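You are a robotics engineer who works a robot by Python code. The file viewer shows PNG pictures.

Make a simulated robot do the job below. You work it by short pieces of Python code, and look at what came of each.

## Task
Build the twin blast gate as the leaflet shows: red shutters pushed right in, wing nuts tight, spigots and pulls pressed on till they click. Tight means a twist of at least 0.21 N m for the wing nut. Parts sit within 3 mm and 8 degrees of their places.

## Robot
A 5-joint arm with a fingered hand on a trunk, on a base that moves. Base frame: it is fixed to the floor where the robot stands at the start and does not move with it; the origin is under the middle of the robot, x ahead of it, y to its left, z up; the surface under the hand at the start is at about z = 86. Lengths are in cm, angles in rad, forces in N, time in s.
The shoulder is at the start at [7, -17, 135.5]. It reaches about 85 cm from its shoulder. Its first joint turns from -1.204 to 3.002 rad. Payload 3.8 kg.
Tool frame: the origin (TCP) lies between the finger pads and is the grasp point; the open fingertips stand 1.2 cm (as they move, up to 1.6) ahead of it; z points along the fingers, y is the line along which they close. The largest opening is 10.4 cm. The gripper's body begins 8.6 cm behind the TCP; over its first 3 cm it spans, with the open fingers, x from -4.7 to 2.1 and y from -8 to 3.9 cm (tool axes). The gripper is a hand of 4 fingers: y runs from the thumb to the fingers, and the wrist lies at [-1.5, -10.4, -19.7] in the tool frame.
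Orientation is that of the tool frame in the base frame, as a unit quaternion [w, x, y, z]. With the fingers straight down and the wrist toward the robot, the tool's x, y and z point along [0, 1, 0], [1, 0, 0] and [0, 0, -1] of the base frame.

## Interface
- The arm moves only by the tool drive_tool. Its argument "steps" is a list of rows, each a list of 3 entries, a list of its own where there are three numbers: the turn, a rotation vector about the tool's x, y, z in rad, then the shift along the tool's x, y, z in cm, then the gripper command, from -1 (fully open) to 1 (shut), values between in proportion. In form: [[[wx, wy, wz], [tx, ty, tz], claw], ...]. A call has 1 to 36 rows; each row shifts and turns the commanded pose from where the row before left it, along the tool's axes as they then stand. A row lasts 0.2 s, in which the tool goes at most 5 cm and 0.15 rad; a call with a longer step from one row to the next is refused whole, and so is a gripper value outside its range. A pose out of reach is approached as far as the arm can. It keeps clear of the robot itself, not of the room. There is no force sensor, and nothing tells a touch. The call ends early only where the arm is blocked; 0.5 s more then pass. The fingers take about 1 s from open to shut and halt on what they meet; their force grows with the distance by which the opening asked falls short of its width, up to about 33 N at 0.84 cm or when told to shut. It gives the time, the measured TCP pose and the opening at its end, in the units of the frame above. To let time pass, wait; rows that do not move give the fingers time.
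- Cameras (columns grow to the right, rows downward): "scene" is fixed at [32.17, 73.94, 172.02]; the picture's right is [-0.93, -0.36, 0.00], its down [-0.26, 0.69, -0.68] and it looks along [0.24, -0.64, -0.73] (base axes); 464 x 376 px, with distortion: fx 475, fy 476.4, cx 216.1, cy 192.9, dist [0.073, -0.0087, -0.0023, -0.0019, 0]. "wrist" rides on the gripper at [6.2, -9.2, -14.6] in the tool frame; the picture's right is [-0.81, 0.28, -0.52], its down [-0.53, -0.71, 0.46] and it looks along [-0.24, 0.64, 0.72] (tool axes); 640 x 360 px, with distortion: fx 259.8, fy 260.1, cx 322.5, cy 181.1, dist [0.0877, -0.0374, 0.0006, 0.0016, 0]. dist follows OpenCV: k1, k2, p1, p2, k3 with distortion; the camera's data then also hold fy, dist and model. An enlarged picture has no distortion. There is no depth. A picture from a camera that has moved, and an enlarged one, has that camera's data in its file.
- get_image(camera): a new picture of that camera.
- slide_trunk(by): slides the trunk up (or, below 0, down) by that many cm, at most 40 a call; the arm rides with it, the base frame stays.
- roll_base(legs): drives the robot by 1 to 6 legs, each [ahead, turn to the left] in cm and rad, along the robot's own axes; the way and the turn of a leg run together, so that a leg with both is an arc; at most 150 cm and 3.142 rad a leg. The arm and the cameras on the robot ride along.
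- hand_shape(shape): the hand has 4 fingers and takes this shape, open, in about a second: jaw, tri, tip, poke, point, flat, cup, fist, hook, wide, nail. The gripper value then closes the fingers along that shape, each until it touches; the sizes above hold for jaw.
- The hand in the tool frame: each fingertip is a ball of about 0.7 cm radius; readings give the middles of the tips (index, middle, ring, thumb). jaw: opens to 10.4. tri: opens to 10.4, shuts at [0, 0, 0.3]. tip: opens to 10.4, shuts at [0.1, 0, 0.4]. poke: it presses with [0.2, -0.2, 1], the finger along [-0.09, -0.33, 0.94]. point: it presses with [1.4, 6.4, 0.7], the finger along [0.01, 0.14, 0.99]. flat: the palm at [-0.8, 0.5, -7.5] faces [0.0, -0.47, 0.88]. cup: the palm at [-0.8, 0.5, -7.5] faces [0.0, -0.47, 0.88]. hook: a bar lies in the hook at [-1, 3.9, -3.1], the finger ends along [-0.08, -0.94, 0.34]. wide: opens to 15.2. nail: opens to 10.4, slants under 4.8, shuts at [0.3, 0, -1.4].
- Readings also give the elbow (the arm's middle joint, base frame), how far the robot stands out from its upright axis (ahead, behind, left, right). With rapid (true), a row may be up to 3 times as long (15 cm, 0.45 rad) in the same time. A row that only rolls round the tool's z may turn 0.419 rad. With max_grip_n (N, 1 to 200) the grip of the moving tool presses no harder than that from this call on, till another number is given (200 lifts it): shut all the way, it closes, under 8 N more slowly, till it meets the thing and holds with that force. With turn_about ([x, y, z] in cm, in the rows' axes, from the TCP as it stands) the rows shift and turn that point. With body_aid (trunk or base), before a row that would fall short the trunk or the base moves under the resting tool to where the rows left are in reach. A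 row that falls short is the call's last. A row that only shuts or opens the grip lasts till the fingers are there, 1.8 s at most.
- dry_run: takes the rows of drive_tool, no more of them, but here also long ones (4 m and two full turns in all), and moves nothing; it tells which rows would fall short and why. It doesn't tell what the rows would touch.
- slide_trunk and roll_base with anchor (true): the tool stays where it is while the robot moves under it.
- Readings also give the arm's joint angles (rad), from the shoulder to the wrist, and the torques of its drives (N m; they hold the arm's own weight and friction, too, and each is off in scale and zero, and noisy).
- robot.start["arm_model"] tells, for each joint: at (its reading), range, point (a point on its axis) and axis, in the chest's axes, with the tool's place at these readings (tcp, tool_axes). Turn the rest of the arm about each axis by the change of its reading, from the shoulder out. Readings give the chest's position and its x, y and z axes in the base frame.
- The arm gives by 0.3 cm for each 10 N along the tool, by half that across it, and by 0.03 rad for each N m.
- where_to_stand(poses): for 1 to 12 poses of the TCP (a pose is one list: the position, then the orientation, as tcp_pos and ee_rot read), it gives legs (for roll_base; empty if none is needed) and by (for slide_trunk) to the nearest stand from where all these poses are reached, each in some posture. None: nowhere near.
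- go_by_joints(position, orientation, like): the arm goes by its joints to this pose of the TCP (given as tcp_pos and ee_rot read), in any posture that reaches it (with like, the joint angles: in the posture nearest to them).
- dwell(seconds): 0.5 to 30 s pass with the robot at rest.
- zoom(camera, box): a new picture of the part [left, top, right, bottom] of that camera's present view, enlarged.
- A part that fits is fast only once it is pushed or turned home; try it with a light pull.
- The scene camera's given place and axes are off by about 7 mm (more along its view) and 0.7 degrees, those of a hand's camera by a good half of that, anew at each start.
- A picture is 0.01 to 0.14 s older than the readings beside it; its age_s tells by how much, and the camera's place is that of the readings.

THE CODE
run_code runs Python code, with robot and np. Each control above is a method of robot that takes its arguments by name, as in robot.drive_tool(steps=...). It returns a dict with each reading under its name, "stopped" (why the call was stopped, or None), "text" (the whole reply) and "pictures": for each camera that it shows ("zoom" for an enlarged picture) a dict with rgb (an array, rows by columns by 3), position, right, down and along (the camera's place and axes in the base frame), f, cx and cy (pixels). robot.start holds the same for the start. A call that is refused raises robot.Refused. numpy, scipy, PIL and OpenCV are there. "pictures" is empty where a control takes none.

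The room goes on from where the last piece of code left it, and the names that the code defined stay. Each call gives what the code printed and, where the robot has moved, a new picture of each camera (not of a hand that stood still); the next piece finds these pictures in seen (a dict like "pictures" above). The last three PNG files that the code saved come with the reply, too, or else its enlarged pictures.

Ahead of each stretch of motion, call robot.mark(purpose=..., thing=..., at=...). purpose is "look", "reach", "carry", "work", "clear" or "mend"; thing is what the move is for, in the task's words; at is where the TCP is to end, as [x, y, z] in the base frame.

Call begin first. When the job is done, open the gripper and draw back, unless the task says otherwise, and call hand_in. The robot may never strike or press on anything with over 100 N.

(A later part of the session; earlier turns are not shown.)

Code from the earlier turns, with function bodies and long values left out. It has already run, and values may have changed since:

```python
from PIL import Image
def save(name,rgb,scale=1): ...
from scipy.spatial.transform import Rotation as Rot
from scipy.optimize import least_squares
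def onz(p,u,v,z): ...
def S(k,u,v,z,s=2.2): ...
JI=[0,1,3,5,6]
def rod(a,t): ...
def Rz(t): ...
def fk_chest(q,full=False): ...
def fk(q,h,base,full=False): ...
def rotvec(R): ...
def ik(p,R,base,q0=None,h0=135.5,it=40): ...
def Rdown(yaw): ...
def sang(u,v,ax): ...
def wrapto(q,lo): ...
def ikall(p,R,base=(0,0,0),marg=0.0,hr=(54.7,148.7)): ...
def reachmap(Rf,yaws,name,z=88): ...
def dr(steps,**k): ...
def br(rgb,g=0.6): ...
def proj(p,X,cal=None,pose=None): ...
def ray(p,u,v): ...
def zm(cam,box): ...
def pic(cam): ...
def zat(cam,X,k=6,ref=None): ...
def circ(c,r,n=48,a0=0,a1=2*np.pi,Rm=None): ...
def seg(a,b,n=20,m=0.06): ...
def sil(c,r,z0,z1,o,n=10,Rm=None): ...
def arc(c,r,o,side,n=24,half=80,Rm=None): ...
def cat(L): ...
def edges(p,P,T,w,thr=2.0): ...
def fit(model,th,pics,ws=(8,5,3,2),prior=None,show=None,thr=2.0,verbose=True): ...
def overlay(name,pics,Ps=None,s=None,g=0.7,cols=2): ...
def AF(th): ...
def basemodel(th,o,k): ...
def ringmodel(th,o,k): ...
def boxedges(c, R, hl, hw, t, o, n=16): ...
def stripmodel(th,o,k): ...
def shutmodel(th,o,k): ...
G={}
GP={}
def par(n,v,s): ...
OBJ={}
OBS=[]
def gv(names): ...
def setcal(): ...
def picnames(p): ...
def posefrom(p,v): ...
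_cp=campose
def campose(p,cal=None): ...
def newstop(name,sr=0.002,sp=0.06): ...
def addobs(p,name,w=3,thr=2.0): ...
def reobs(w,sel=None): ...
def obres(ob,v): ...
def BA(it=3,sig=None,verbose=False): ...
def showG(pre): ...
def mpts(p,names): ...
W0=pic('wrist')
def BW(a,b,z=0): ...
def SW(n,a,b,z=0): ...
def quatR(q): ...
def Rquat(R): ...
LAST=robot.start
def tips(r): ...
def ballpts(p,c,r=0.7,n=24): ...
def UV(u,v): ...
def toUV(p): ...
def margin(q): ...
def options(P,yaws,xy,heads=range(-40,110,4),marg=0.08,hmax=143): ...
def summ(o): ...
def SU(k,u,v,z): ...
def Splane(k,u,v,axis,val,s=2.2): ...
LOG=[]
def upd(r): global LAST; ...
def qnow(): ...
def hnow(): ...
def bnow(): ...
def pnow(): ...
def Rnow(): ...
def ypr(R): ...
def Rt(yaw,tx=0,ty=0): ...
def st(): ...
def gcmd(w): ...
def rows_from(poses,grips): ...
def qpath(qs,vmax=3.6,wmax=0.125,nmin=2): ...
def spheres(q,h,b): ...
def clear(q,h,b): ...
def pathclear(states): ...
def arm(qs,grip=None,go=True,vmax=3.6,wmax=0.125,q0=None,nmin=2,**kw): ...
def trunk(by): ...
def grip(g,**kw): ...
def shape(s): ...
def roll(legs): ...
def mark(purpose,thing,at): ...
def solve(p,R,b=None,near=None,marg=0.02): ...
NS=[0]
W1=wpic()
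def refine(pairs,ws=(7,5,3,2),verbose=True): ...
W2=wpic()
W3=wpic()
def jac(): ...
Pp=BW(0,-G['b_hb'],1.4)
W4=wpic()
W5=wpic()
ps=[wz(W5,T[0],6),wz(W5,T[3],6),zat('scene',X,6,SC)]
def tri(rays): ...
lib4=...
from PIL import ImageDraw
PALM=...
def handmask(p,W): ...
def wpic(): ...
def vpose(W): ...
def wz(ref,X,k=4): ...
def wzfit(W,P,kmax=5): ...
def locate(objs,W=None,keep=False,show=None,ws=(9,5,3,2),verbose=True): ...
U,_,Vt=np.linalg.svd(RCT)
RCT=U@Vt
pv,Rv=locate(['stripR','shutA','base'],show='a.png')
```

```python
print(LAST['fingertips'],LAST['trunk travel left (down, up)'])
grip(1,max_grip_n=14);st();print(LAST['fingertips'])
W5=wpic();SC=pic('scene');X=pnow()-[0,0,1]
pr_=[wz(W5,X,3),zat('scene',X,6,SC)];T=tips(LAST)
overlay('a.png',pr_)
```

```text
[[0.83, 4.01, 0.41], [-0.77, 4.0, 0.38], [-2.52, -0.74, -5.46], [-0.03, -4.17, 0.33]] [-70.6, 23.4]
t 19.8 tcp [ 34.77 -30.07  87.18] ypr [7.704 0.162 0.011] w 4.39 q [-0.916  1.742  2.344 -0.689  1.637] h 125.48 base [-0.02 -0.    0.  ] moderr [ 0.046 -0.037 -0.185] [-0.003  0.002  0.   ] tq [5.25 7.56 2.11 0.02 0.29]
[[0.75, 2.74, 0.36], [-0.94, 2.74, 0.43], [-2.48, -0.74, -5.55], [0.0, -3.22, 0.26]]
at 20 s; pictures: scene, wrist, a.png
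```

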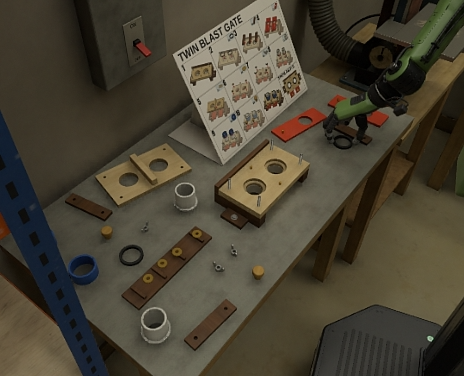

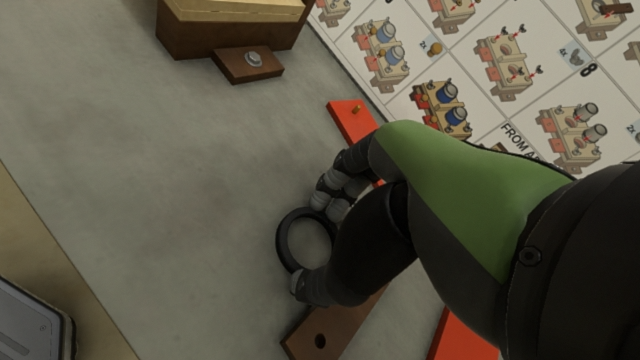

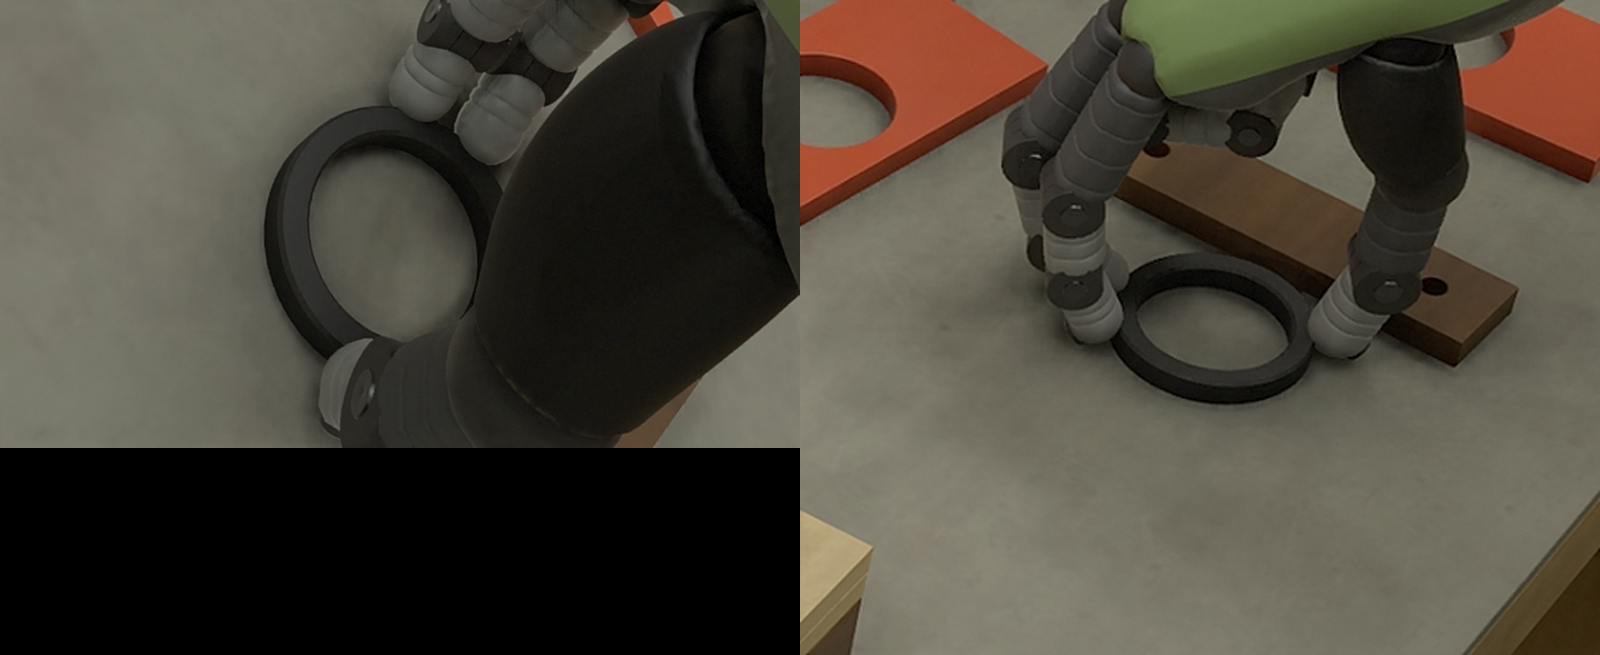

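```python
pv,Rv=locate(['stripR','shutA','base'],W5)
def ballfit(c0,r0,pics,sides,show=None):
    def m(th,o,k):
        c=th[:3];d=(c-o)/np.linalg.norm(c-o);e=sides-(sides@d)*d;e/=np.linalg.norm(e)
        return circ(c,th[3],24,-1.3,1.3,Rm=np.c_[e,np.cross(d,e),d])
    return fit(m,np.r_[c0,r0],pics,ws=(8,5,3,2),prior=[.3,.3,.3,.02],show=show,thr=1.5)
ft=np.array(LAST['fingertips'])
p6=[zat('wrist',T[0],6,W5),zat('scene',X,6,SC)];p6[0].update(stop=W5['stop'],tcp=W5['tcp'])
c=ballfit(pv+Rv@(ft[0]+[-0.1,-0.14,0.4]),0.7,p6,Rv@[0,-0.5,1],show='a.png')
print('above table',c[2]-G['zt'],Rv.T@(c[:3]-pv))
pr_[0].pop('mask')
t=fit(ringmodel,[G['ringR2x'],G['ringR2y'],G['zt'],G['r_ro'],G['r_ri'],G['r_t']],pr_,ws=(8,6,3,2),prior=[1,1,1,.001,.001,.001],show='b.png')
print('radial',np.linalg.norm(c[:2]-t[:2]),Rv.T@(t[:3]-pv))
```

```text
vis [ 34.77  -30.101  87.17 ] [7.715 0.122 0.276] adj [ 0.596  0.862  0.859 -0.    -0.031 -0.01 ] n [('stripR', 78), ('shutA', 57)] med 0.14 inl 1.00
fit [ 37.486 -29.31   86.02    0.686] n 29 med 0.67 inl 0.55
above table 0.1821045389810081 [0.413 2.8   1.146]
fit [ 34.53  -30.17   85.833   2.621   2.005   0.729] n 202 med 0.14 inl 0.98
radial 3.07779213513281 [-0.043 -0.244  1.337]
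at 20 s; pictures: a.png, b.png
```

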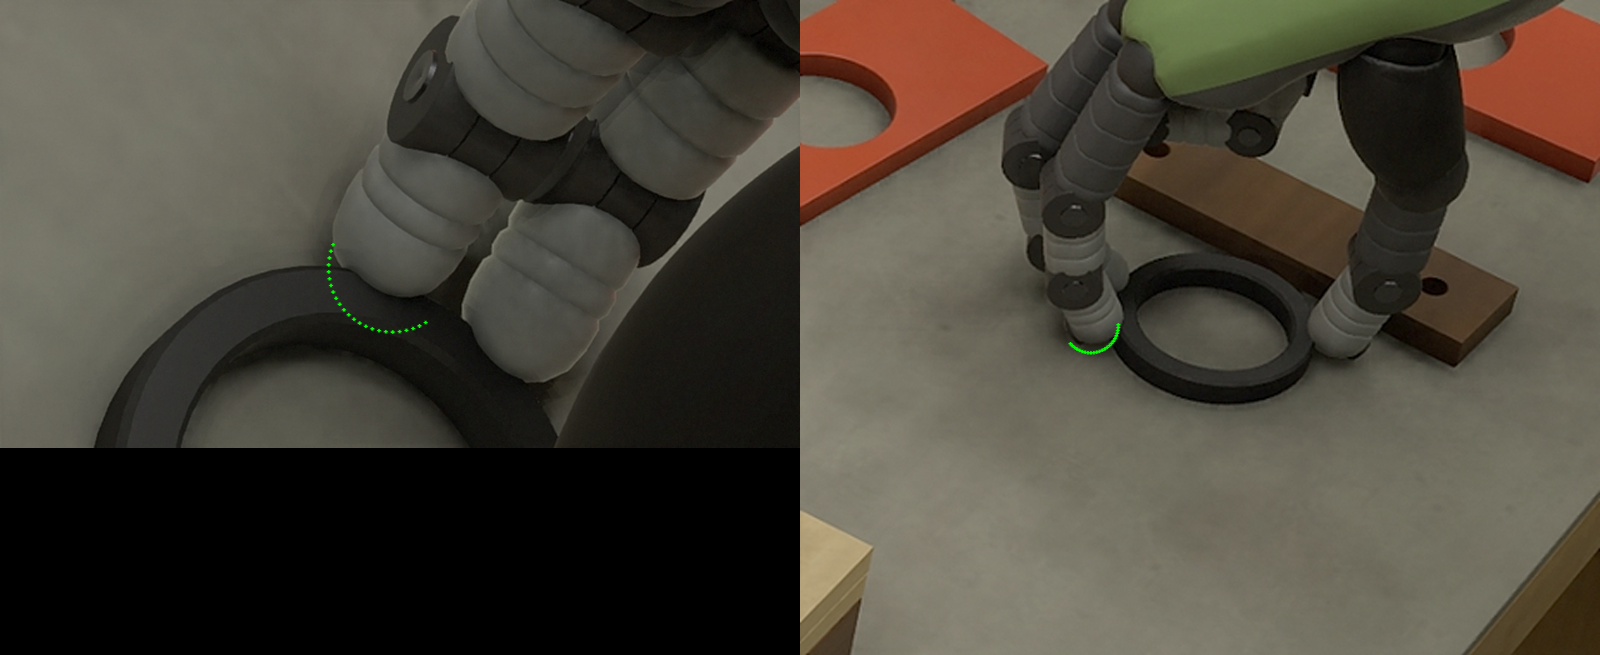

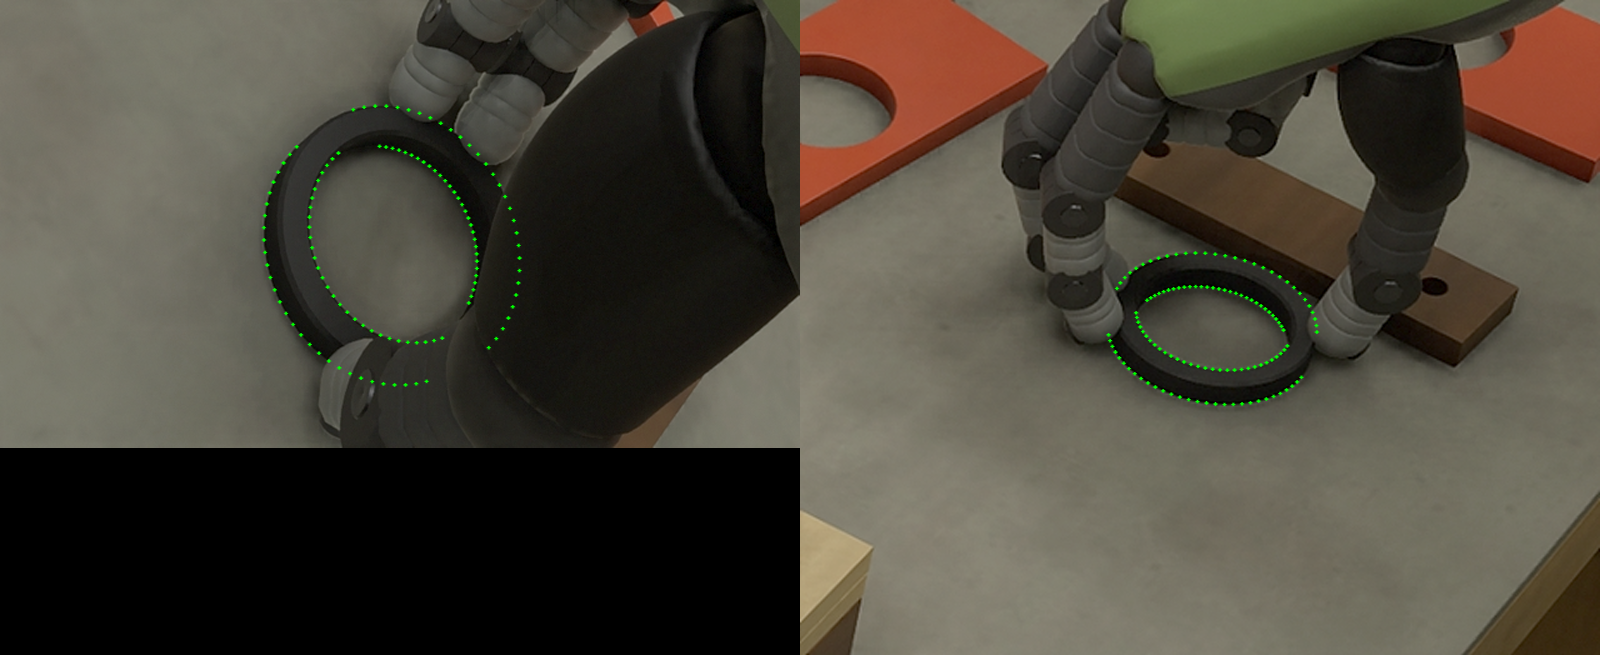

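```python
mark('carry','seal ring',Pp)
trunk(10);st();print(LAST['fingertips'])
```

```text
t 21.3 tcp [ 34.61 -30.03  97.22] ypr [7.704 0.162 0.011] w 3.49 q [-0.918  1.74   2.344 -0.691  1.635] h 135.41 base [-0.07  0.03  0.  ] moderr [ 0.025  0.021 -0.001] [-0.001  0.     0.002] tq [5.96 6.61 1.86 0.06 0.22]
[[0.85, 2.19, 0.43], [-0.9, 2.52, 0.51], [-2.46, -0.41, -6.51], [0.02, -2.54, 0.35]]
at 21 s; pictures: scene, wrist
```

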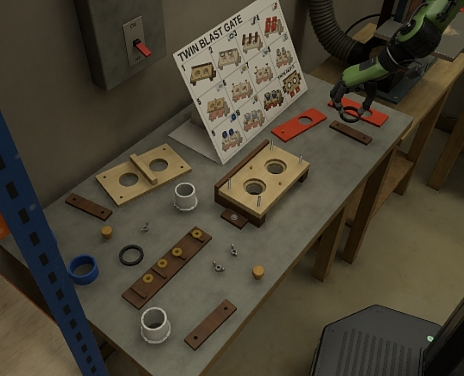

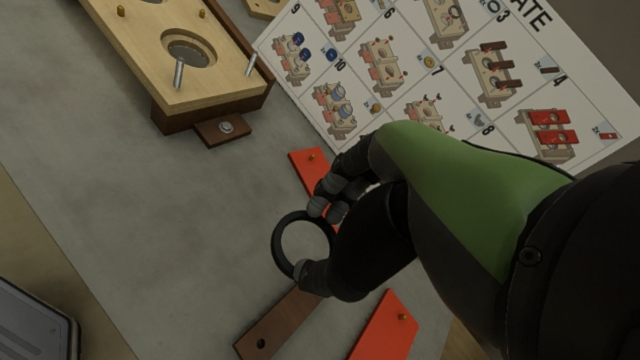

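```python
W6=wpic();SC=pic('scene');pv,Rv=locate(['stripR','shutA','shutB','base'],W6,keep=True)
X=pv+Rv@[0,0,1.5]
pr_=[wz(W6,X,3.5),zat('scene',X,6,SC)]
def ring6(th,o,k):
    c=np.array(th[:3]);Rm=Rot.from_rotvec([th[3],th[4],0]).as_matrix();ro,ri,t=gv(['r_ro','r_ri','r_t']);b=0.05
    top=c+Rm@[0,0,t-b];bot=c+Rm@[0,0,b]
    return cat([arc(top,ro,o,'far',30,85,Rm),arc(bot,ro,o,'near',30,75,Rm),arc(top,ri,o,'near',30,80,Rm),arc(bot,ri,o,'far',30,65,Rm)])
t=fit(ring6,np.r_[pv+Rv@[0,0,1.75],0,0],pr_,ws=(14,10,6,3,2),show='a.png');print(Rv.T@(t[:3]-pv),np.degrees(t[3:]))
```

```text
vis [ 34.476 -30.063  97.349] [7.682 0.087 0.199] adj [-0.121 -0.172 -0.527 -0.134 -0.033  0.129] n [('stripR', 99), ('shutA', 58), ('shutB', 84), ('base', 216)] med 0.20 inl 0.99
fit [ 34.543 -30.198  95.188  -0.141  -0.041] n 175 med 0.2 inl 0.95
[-0.151  0.052  2.16 ] [-8.059 -2.334]
at 21 s; pictures: a.png
```

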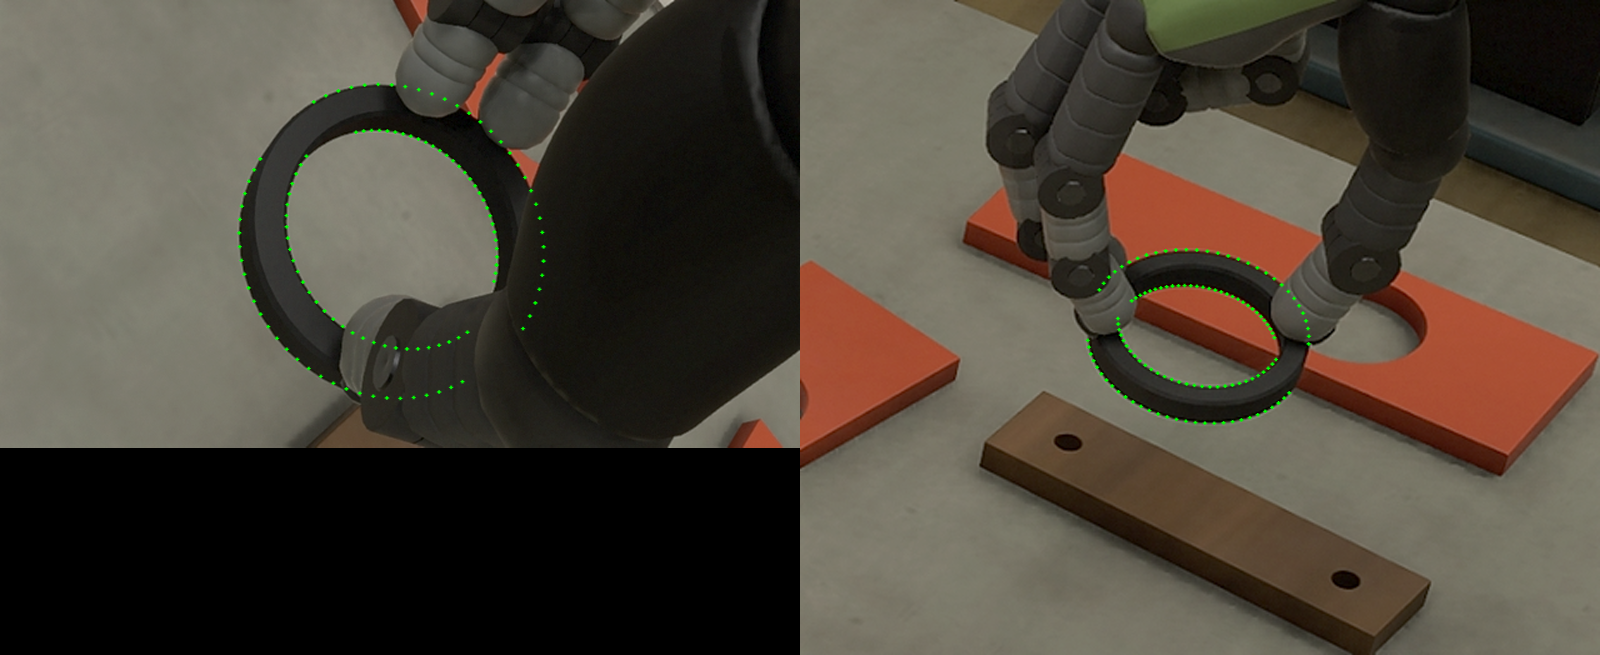

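```python
def held(pv,Rv,c,Rm): return Rv.T@(np.array(c)-pv),Rv.T@Rm
def toolfor(H,c,Rm):
    R=Rm@H[1].T;return np.array(c)-R@H[0],R
def toolround(H,c,yaw):
    """object z upright at c, tool yaw (deg) as given"""
    R0=Rt(yaw);z=R0@H[1][:,2];ax=np.cross(z,[0,0,1]);R=rod(ax/(np.linalg.norm(ax)+1e-12),np.arcsin(np.linalg.norm(ax)))@R0
    return np.array(c)-R@H[0],R
H=held(pv,Rv,t[:3],Rot.from_rotvec([t[3],t[4],0]).as_matrix())
C=BW(0,-G['b_hb'],0)
for th_ in (18,22,26,30):
    for yaw in (30,45,60):
        p,R=toolround(H,C,yaw);print(th_,yaw,ypr(R),solve(p,R,[0,0,np.radians(th_)]))
print(pathclear([(qnow(),hnow(),[0,0,a]) for a in np.linspace(0,0.45,10)]))
```

```text
18 30 [30.098  1.315  8.498] (array([-0.775,  2.251,  2.277, -0.396,  2.189]), np.float64(123.00193447490513))
18 45 [45.098  1.315  8.498] (array([-0.737,  2.221,  2.187, -0.131,  1.963]), np.float64(122.21294417057308))
18 60 [60.098  1.315  8.498] (array([-0.701,  2.249,  2.095,  0.138,  1.791]), np.float64(120.4632038649874))
22 30 [30.098  1.315  8.498] (array([-0.848,  2.078,  2.25 , -0.45 ,  2.063]), np.float64(126.72495656730173))
22 45 [45.098  1.315  8.498] (array([-0.829,  2.064,  2.155, -0.191,  1.844]), np.float64(126.65770169093014))
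22 60 [60.098  1.315  8.498] (array([-0.817,  2.105,  2.062,  0.063,  1.675]), np.float64(125.80993166898314))
26 30 [30.098  1.315  8.498] (array([-0.895,  1.906,  2.215, -0.474,  1.942]), np.float64(129.90167373042235))
26 45 [45.098  1.315  8.498] (array([-0.889,  1.914,  2.115, -0.217,  1.739]), np.float64(130.20812133716112))
26 60 [60.098  1.315  8.498] (array([-0.892,  1.971,  2.022,  0.029,  1.581]), np.float64(129.73627469658172))
30 30 [30.098  1.315  8.498] (array([-0.923,  1.735,  2.168, -0.477,  1.824]), np.float64(132.8665022251194))
30 45 [45.098  1.315  8.498] (array([-0.93 ,  1.768,  2.067, -0.222,  1.644]), np.float64(133.29776531777517))
30 60 [60.098  1.315  8.498] (array([-0.945,  1.842,  1.976,  0.017,  1.499]), np.float64(132.94561233517146))
({}, 'tcp z 97.2..97.2')
at 21 s; pictures: none, as the robot has not moved
```

```python
roll([[0,np.radians(26)]]);st();print(LAST['robot x, y, heading'])
assert LAST['grip_width']>3.2
p,R=toolround(H,C,45);q,h=solve(p,R);arm(q,vmax=2.5,wmax=0.1);st()
assert LAST['grip_width']>3.2
trunk(p[2]+1.5-pnow()[2]);st();print(p)
W6=wpic();SC=pic('scene');pv,Rv=locate(['base','stripR','shutA'],W6,keep=True)
X=pv+Rv@H[0]
pr_=[wz(W6,X,3.5),zat('scene',X,6,SC)]
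t=fit(ring6,np.r_[X,rotvec(Rv@H[1]@Rz(-np.arctan2((Rv@H[1])[1,0],(Rv@H[1])[0,0])))[:2]],pr_,ws=(8,6,3,2),show='a.png');print(Rv.T@(t[:3]-pv),np.degrees(t[3:]),t[:3]-C)
```

```text
t 23.1 tcp [ 44.3  -11.79  97.14] ypr [33.949  0.101 -0.054] w 3.48 q [-0.918  1.745  2.347 -0.698  1.637] h 135.44 base [-0.05  -0.01  26.137] moderr [-0.05  -0.039 -0.185] [0.002 0.001 0.003] tq [6.22 6.61 2.12 0.06 0.2 ]
[0.16, -0.09, 0.451]
t 25.0 tcp [48.02 -9.95 98.09] ypr [44.666  1.127  8.354] w 3.48 q [-0.888  1.906  2.117 -0.225  1.737] h 135.44 base [-0.02   0.04  26.104] moderr [-0.072 -0.012 -0.095] [-0.    -0.    -0.002] tq [7.53 7.05 0.87 0.05 0.22]
t 26.1 tcp [47.94 -9.9  94.44] ypr [44.666  1.127  8.354] w 3.48 q [-0.888  1.908  2.121 -0.229  1.737] h 131.71 base [-0.02  -0.08  26.099] moderr [-0.074  0.089 -0.048] [ 0.001  0.    -0.003] tq [8.33 7.17 1.02 0.02 0.27]
[48.065 -9.998 92.98 ]
vis [47.995 -9.866 94.535] [44.808  1.167  8.403] adj [ 1.028 -0.325 -1.791  0.055  0.034  0.095] n [('base', 296)] med 0.16 inl 0.95
fit [47.716 -9.903 92.508 -0.015 -0.002] n 167 med 0.2 inl 0.98
[-0.128 -0.183  2.034] [-0.831 -0.106] [-0.23  -0.028  1.686]
at 26 s; pictures: scene, wrist, a.png
```

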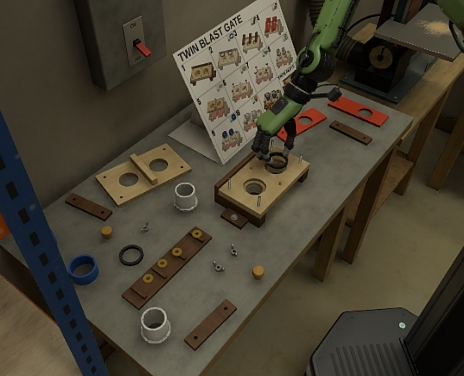

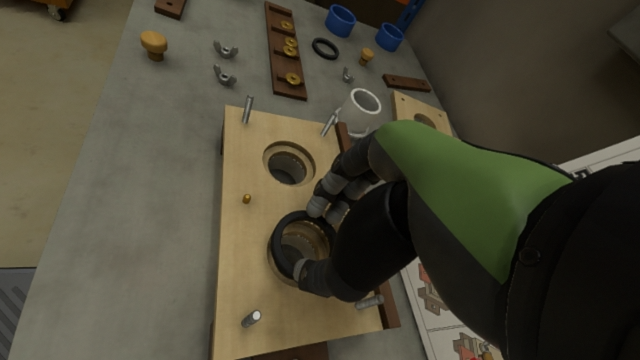

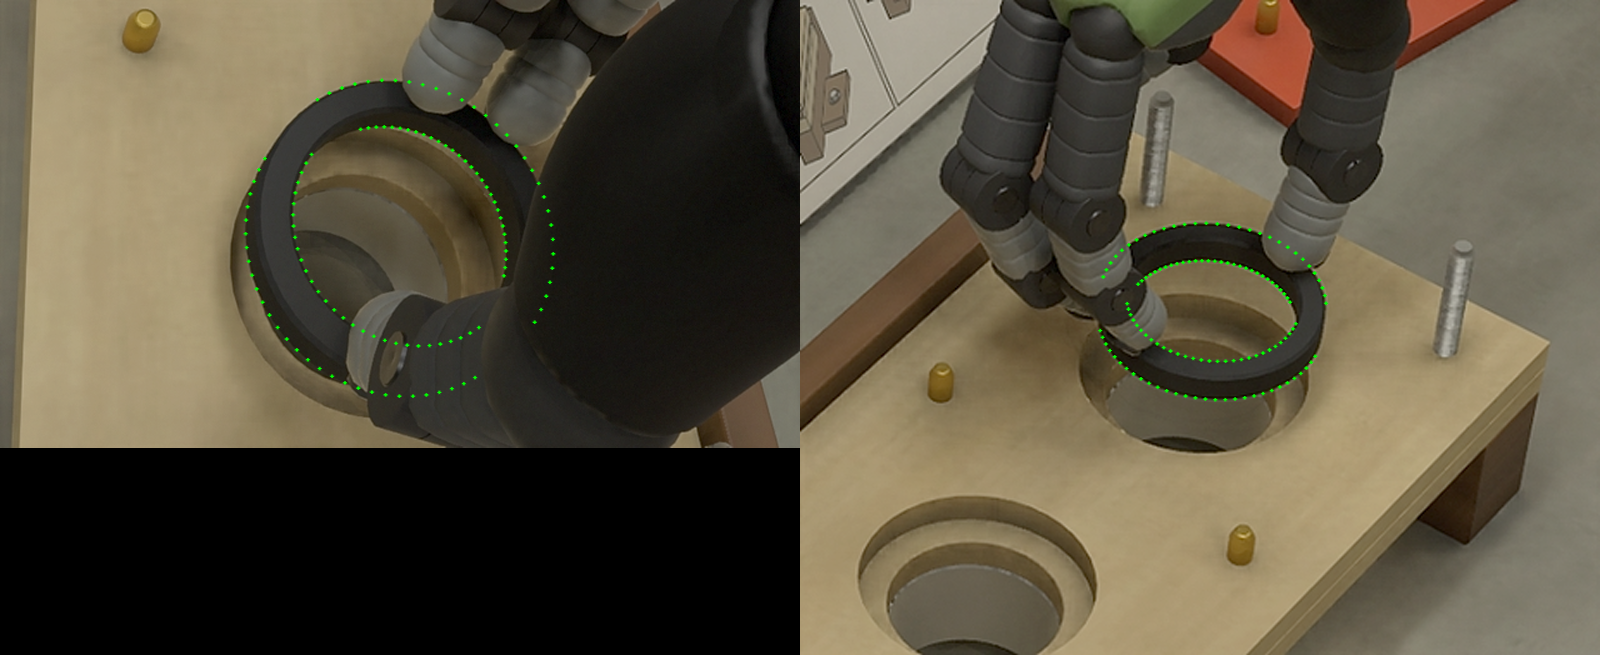

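```python
BA(3);showG(['c','zt','bx','by','bz','ba']);C=BW(0,-G['b_hb'],0);pv,Rv=vpose(W6)
for pp_ in (pr_[:1],pr_[1:],pr_):
    t2=fit(ring6,t,pp_,ws=(4,3,2));print('  tool',Rv.T@(t2[:3]-pv),'off',t2[:3]-C)
print([p['age_s'] for p in pr_])
```

```text
cs0=-0.0012(0.0004) cw0=-0.0002(0.0014) cs1=-0.0013(0.0016) cw1=0.0054(0.0014) cs2=-0.0026(0.0017) cw2=0.0028(0.0018) cs3=0.8259(0.2388) cw3=0.1439(0.0724) cs4=0.0687(0.1202) cw4=-0.3178(0.0762) cs5=0.3173(0.3006) cw5=-0.2253(0.0847) zt=85.8421(0.0929) bx=49.2544(0.0908) by=-5.7562(0.0979) bz=90.8153(0.0931) ba=-0.3115(0.0023)
fit [47.702 -9.926 92.462 -0.012 -0.006] n 59 med 0.1 inl 1.0
  tool [-0.147 -0.182  2.063] off [-0.216 -0.017  1.646]
fit [ 47.726 -10.063  92.382  -0.018   0.   ] n 107 med 0.1 inl 0.96
  tool [-0.272 -0.26   2.127] off [-0.191 -0.154  1.567]
fit [47.687 -9.937 92.499 -0.015 -0.002] n 167 med 0.19 inl 0.98
  tool [-0.139 -0.201  2.026] off [-0.23  -0.028  1.684]
[0.028, 0.114]
at 26 s; pictures: none, as the robot has not moved
```

```python
def nudge(dp,dr=(0,0,0),n=2,grip=None,go=True,**kw):
    """world shift (z is free) and world turn by the arm; returns the z change"""
    p,R=fk(qnow(),hnow(),bnow());q,h,e=ik(p+np.r_[dp[:2],0],Rot.from_rotvec(dr).as_matrix()@R,bnow(),qnow(),hnow())
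    assert e<0.02,e
    dz=hnow()-h
    if go: arm(q,grip=grip,nmin=n,**kw)
    return dz
print(nudge([0.22,0.02],go=False))
dz=nudge([0.22,0.02]);st()
trunk(-(1.65+dz)+0.35);st()
def meas_ring(H,objs,show='a.png'):
    W=wpic();SC=pic('scene');pv,Rv=locate(objs,W,keep=True);X=pv+Rv@H[0];Rm=Rv@H[1]
    pr_=[wz(W,X,3.5),zat('scene',X,6,SC)]
    t=fit(ring6,np.r_[X,-Rm[1,2],Rm[0,2]],pr_[:1],ws=(8,6,3,2));t2=fit(ring6,t,pr_,ws=(4,3,2),show=show)
    return pv,Rv,t,t2
H=held(pv,Rv,[47.702,-9.926,92.462],Rot.from_rotvec([-0.012,-0.006,0]).as_matrix())
pv,Rv,t,t2=meas_ring(H,['base']);print(t[:3]-C,t2[:3]-C)
```

```text
0.10848856271934437
t 26.8 tcp [48.32 -9.99 94.58] ypr [44.666  1.127  8.354] w 3.48 q [-0.885  1.913  2.115 -0.223  1.744] h 131.72 base [ 0.02  -0.1   26.104] moderr [-0.009  0.008 -0.041] [-0.     0.001 -0.002] tq [8.17 7.88 0.63 0.17 0.3 ]
t 27.7 tcp [48.21 -9.99 93.2 ] ypr [44.673  1.233  8.31 ] w 3.48 q [-0.887  1.916  2.114 -0.222  1.745] h 130.37 base [ 0.09   0.02  26.104] moderr [-0.17  -0.084 -0.03 ] [ 0.     0.    -0.003] tq [7.72 7.1  0.71 0.07 0.2 ]
vis [48.228 -9.896 93.306] [44.811  1.279  8.465] adj [ 0.389 -0.146  0.992  0.018  0.094  0.106] n [('base', 274)] med 0.16 inl 0.96
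fit [48.061 -9.866 90.897 -0.007 -0.041] n 62 med 0.35 inl 0.89
fit [48.087 -9.833 90.849 -0.039 -0.054] n 141 med 0.52 inl 0.7
[0.144 0.043 0.082] [0.17  0.076 0.033]
at 28 s; pictures: scene, wrist, a.png
```

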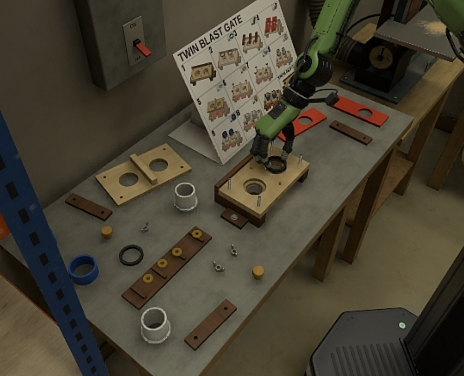

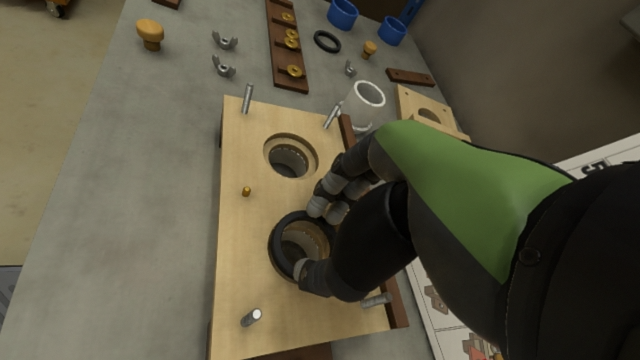

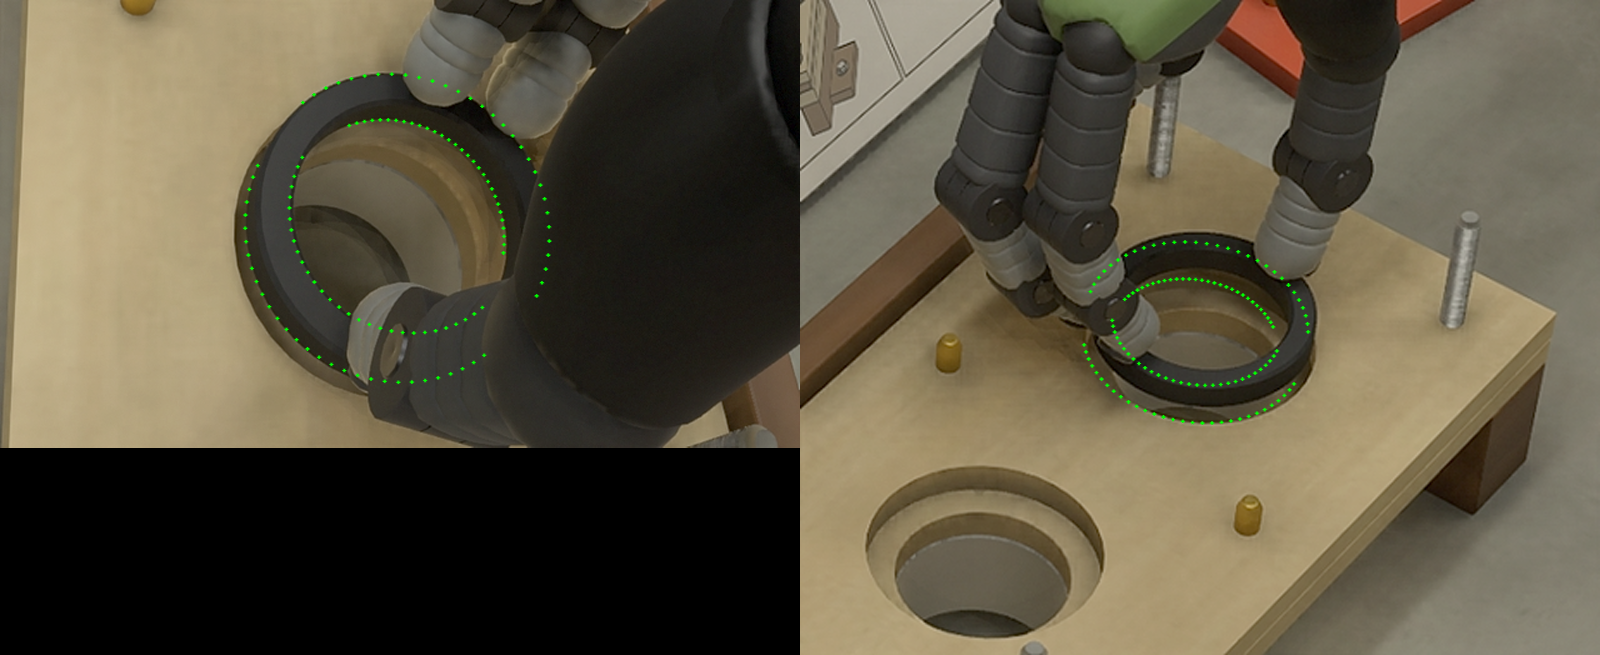

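```python
X=pv+Rv@H[0];Rm=Rv@H[1];print(X-C,-Rm[1,2],Rm[0,2])
W=locate.W;SC=pic('scene');pr_=[wz(W,X,3.5),zat('scene',X,6,SC)]
t0=np.r_[X,-Rm[1,2],Rm[0,2]]
for pp_ in (pr_[:1],pr_[1:],pr_):
    t2=fit(ring6,t0,pp_,ws=(3,2,2),prior=[.1,.1,.1,.02,.02],show='a.png');print('off',t2[:3]-C)
```

```text
[ 0.037 -0.036  0.434] -0.012376225248144615 -0.003856042345693032
fit [47.924 -9.952 91.222 -0.017  0.001] n 59 med 0.13 inl 0.97
off [ 0.007 -0.043  0.407]
fit [47.932 -9.941 91.221 -0.017  0.001] n 106 med 0.11 inl 0.97
off [ 0.014 -0.032  0.406]
fit [47.93  -9.95  91.212 -0.017  0.   ] n 167 med 0.12 inl 0.96
off [ 0.012 -0.04   0.397]
at 28 s; pictures: a.png
```

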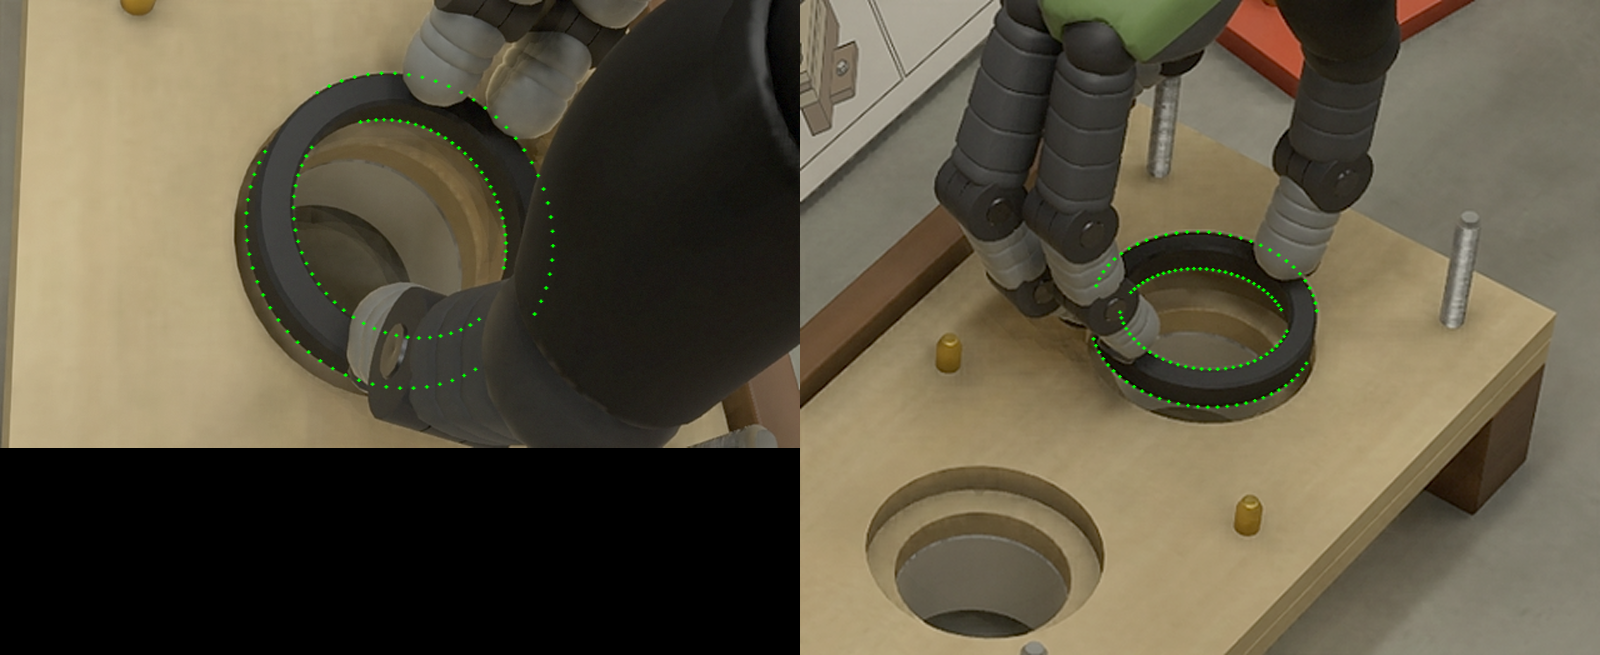

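```python
print('trolley',toUV(onz(W,57,14,0)),toUV(onz(W,15,5,0)))
trunk(-0.75);st()
mark('clear','seal ring',pnow()+[0,0,8])
grip(gcmd(7.0));trunk(8);st()
W=wpic();SC=pic('scene');pr_=[wz(W,C,3.5),zat('scene',C,6,SC)]
overlay('a.png',pr_)
```

```text
trolley [155.439 -59.123] [155.134 -75.046]
t 28.4 tcp [48.26 -9.93 92.39] ypr [44.666  1.127  8.354] w 3.48 q [-0.885  1.913  2.117 -0.223  1.744] h 129.35 base [ 0.02  -0.05  26.099] moderr [ 0.015 -0.033  0.126] [-0.001 -0.    -0.003] tq [ 8.27  7.98  0.92 -0.02  0.28]
t 31.2 tcp [ 48.09  -9.91 100.36] ypr [44.795  1.418  8.482] w 6.92 q [-0.89   1.918  2.114 -0.218  1.749] h 137.58 base [ 0.    -0.02  26.099] moderr [-0.038  0.016 -0.016] [-0.001 -0.002 -0.002] tq [8.29 7.93 1.01 0.07 0.29]
at 31 s; pictures: scene, wrist, a.png
```

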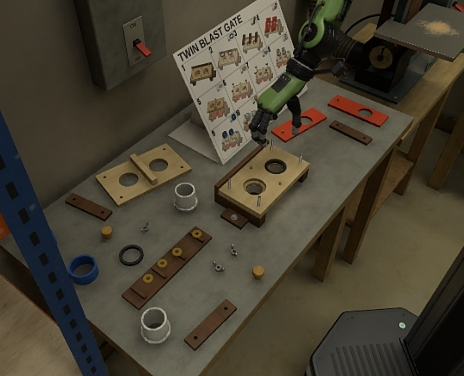

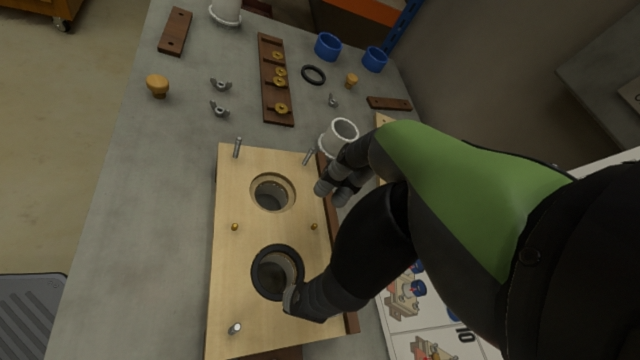

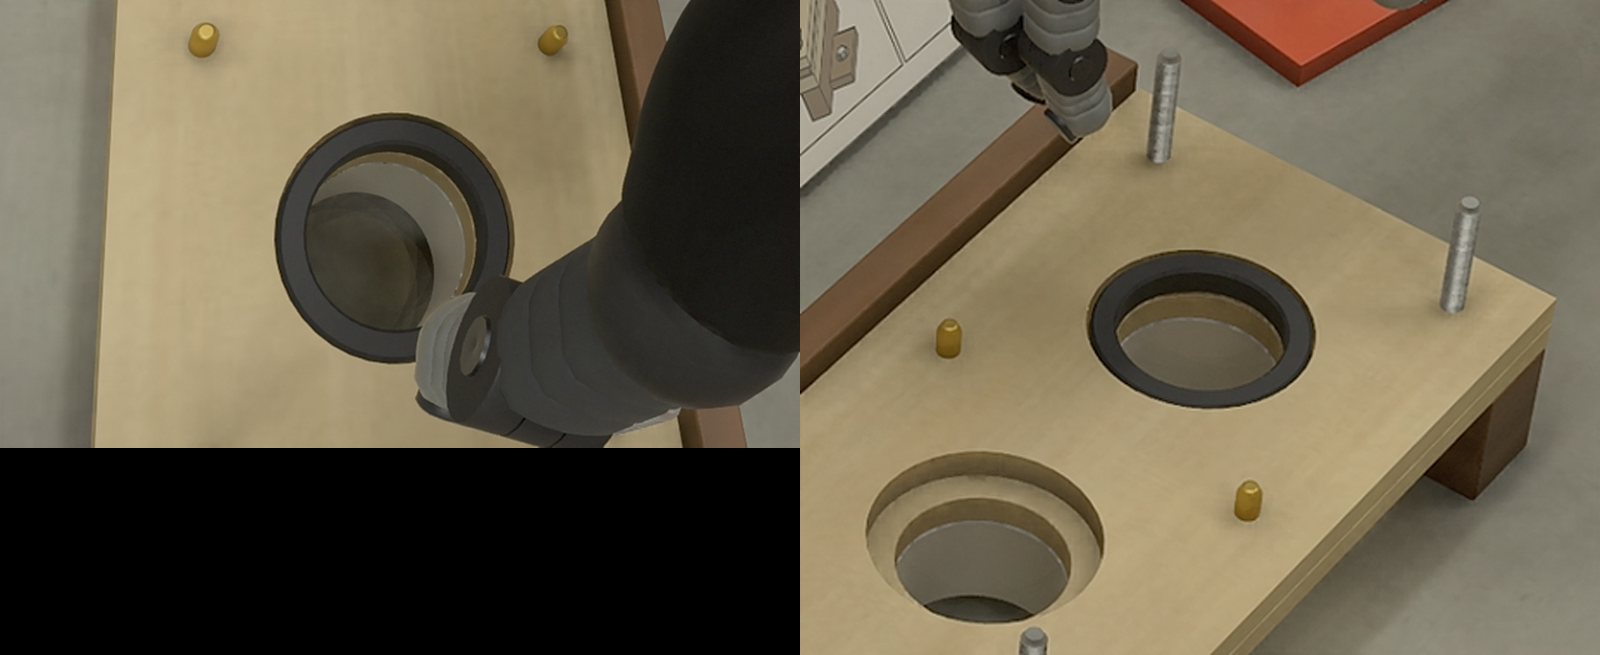

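```python
pv,Rv=locate(['base','ringL','stripF','stripL'],W,keep=True);BA(2)
a=zm('wrist',[280,20,440,110]);b=zm('wrist',[140,0,320,101]);c=zm('wrist',[290,85,450,175])
save('a.png',br(a['rgb'],0.55),2);save('b.png',br(b['rgb'],0.55),2);save('c.png',br(c['rgb'],0.55),2)
```

```text
vis [ 48.076  -9.862 100.361] [44.809  1.389  8.67 ] adj [ 0.454 -0.56  -0.2   -0.014  0.048  0.001] n [('base', 322), ('ringL', 120), ('stripF', 192), ('stripL', 192)] med 0.22 inl 0.99
at 31 s; pictures: a.png, b.png, c.png
```

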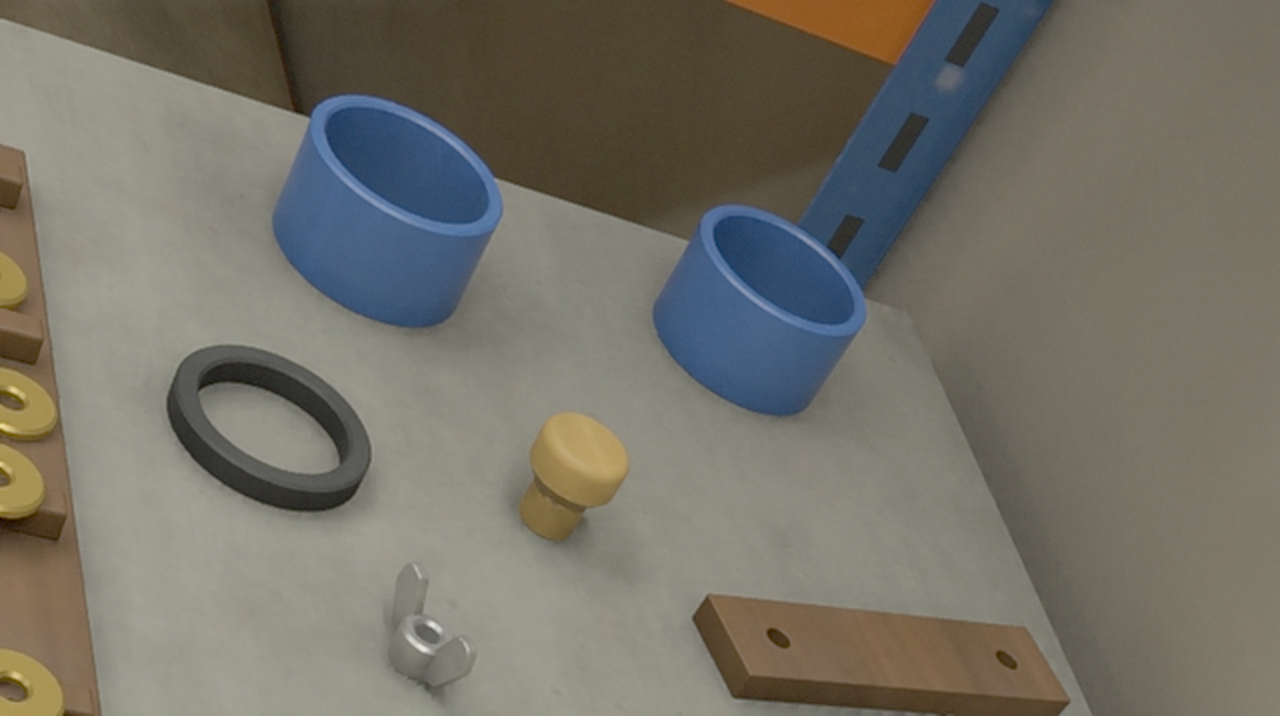

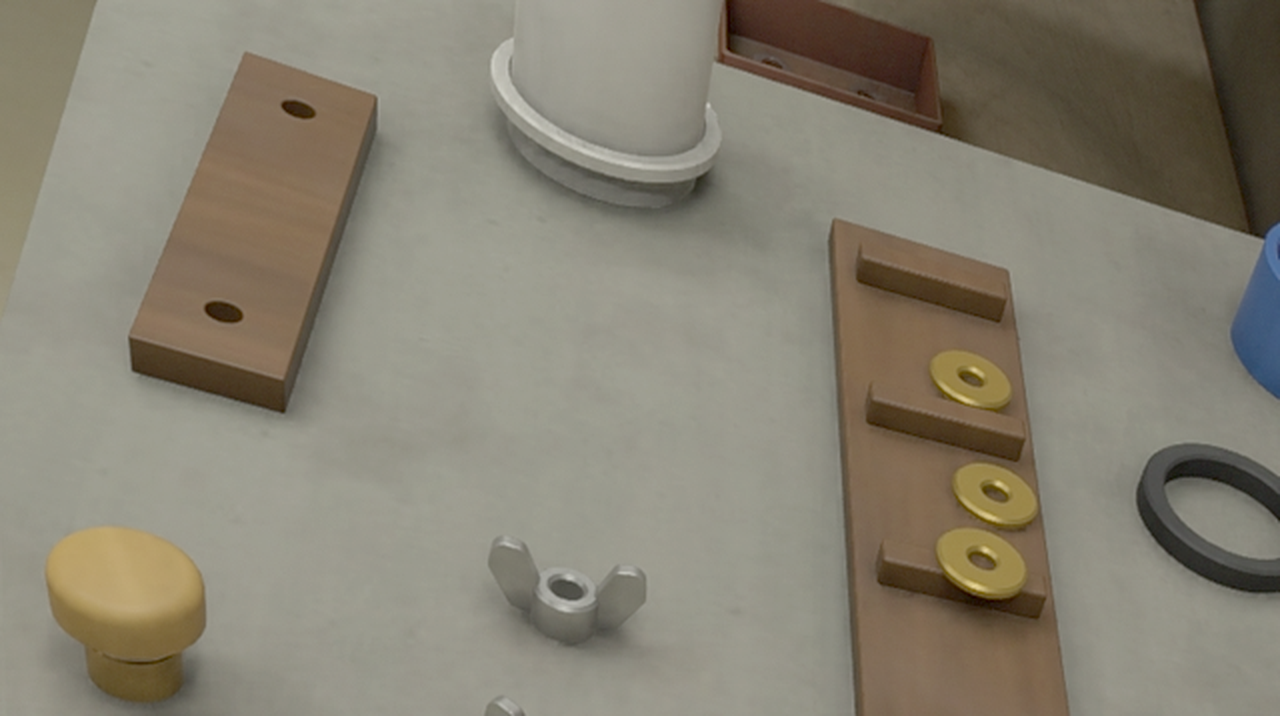

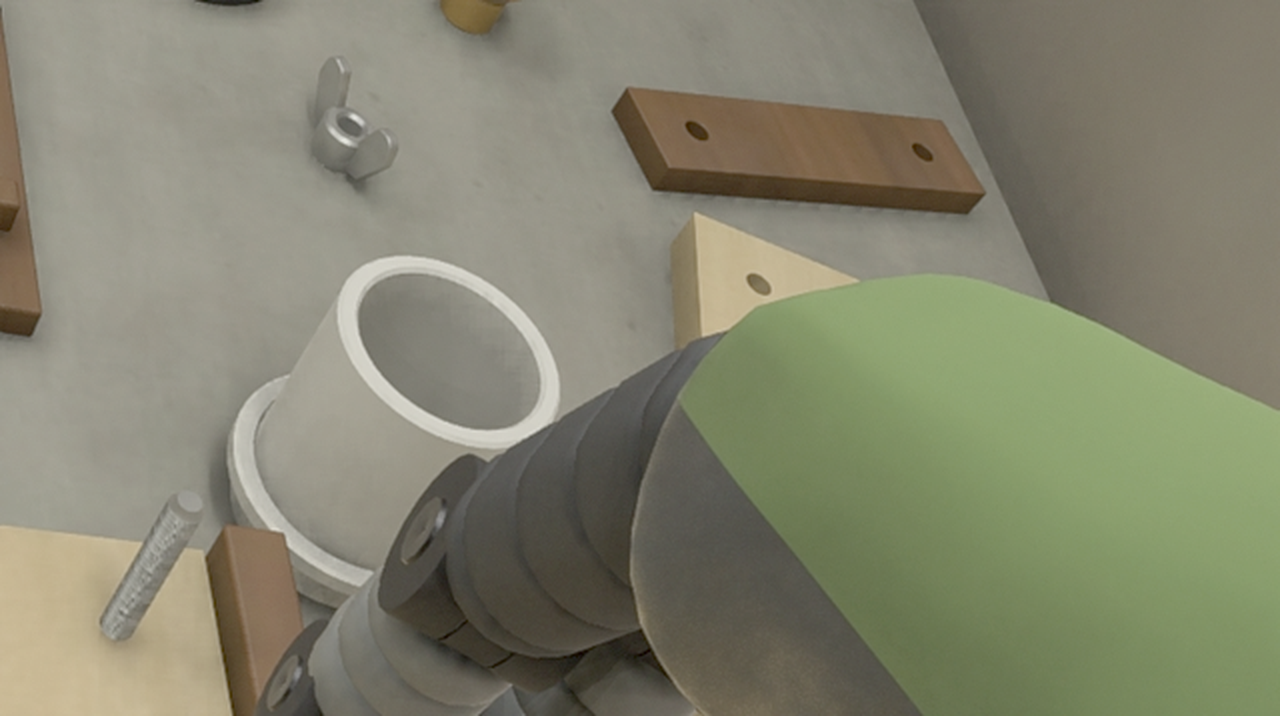

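```python
b=zm('wrist',[205,0,311,60]);save('a.png',br(b['rgb'],0.45),2)
print([np.r_[toUV(onz(W,258,12,z)),z] for z in (60,65,70,75,80,85)])
c=zm('scene',[0,240,168,376]);save('b.png',br(c['rgb'],0.55),2)
```

```text
[array([114.19 ,  24.857,  60.   ]), array([104.177,  23.518,  65.   ]), array([94.164, 22.178, 70.   ]), array([84.152, 20.838, 75.   ]), array([74.139, 19.499, 80.   ]), array([64.127, 18.159, 85.   ])]
at 31 s; pictures: a.png, b.png
```

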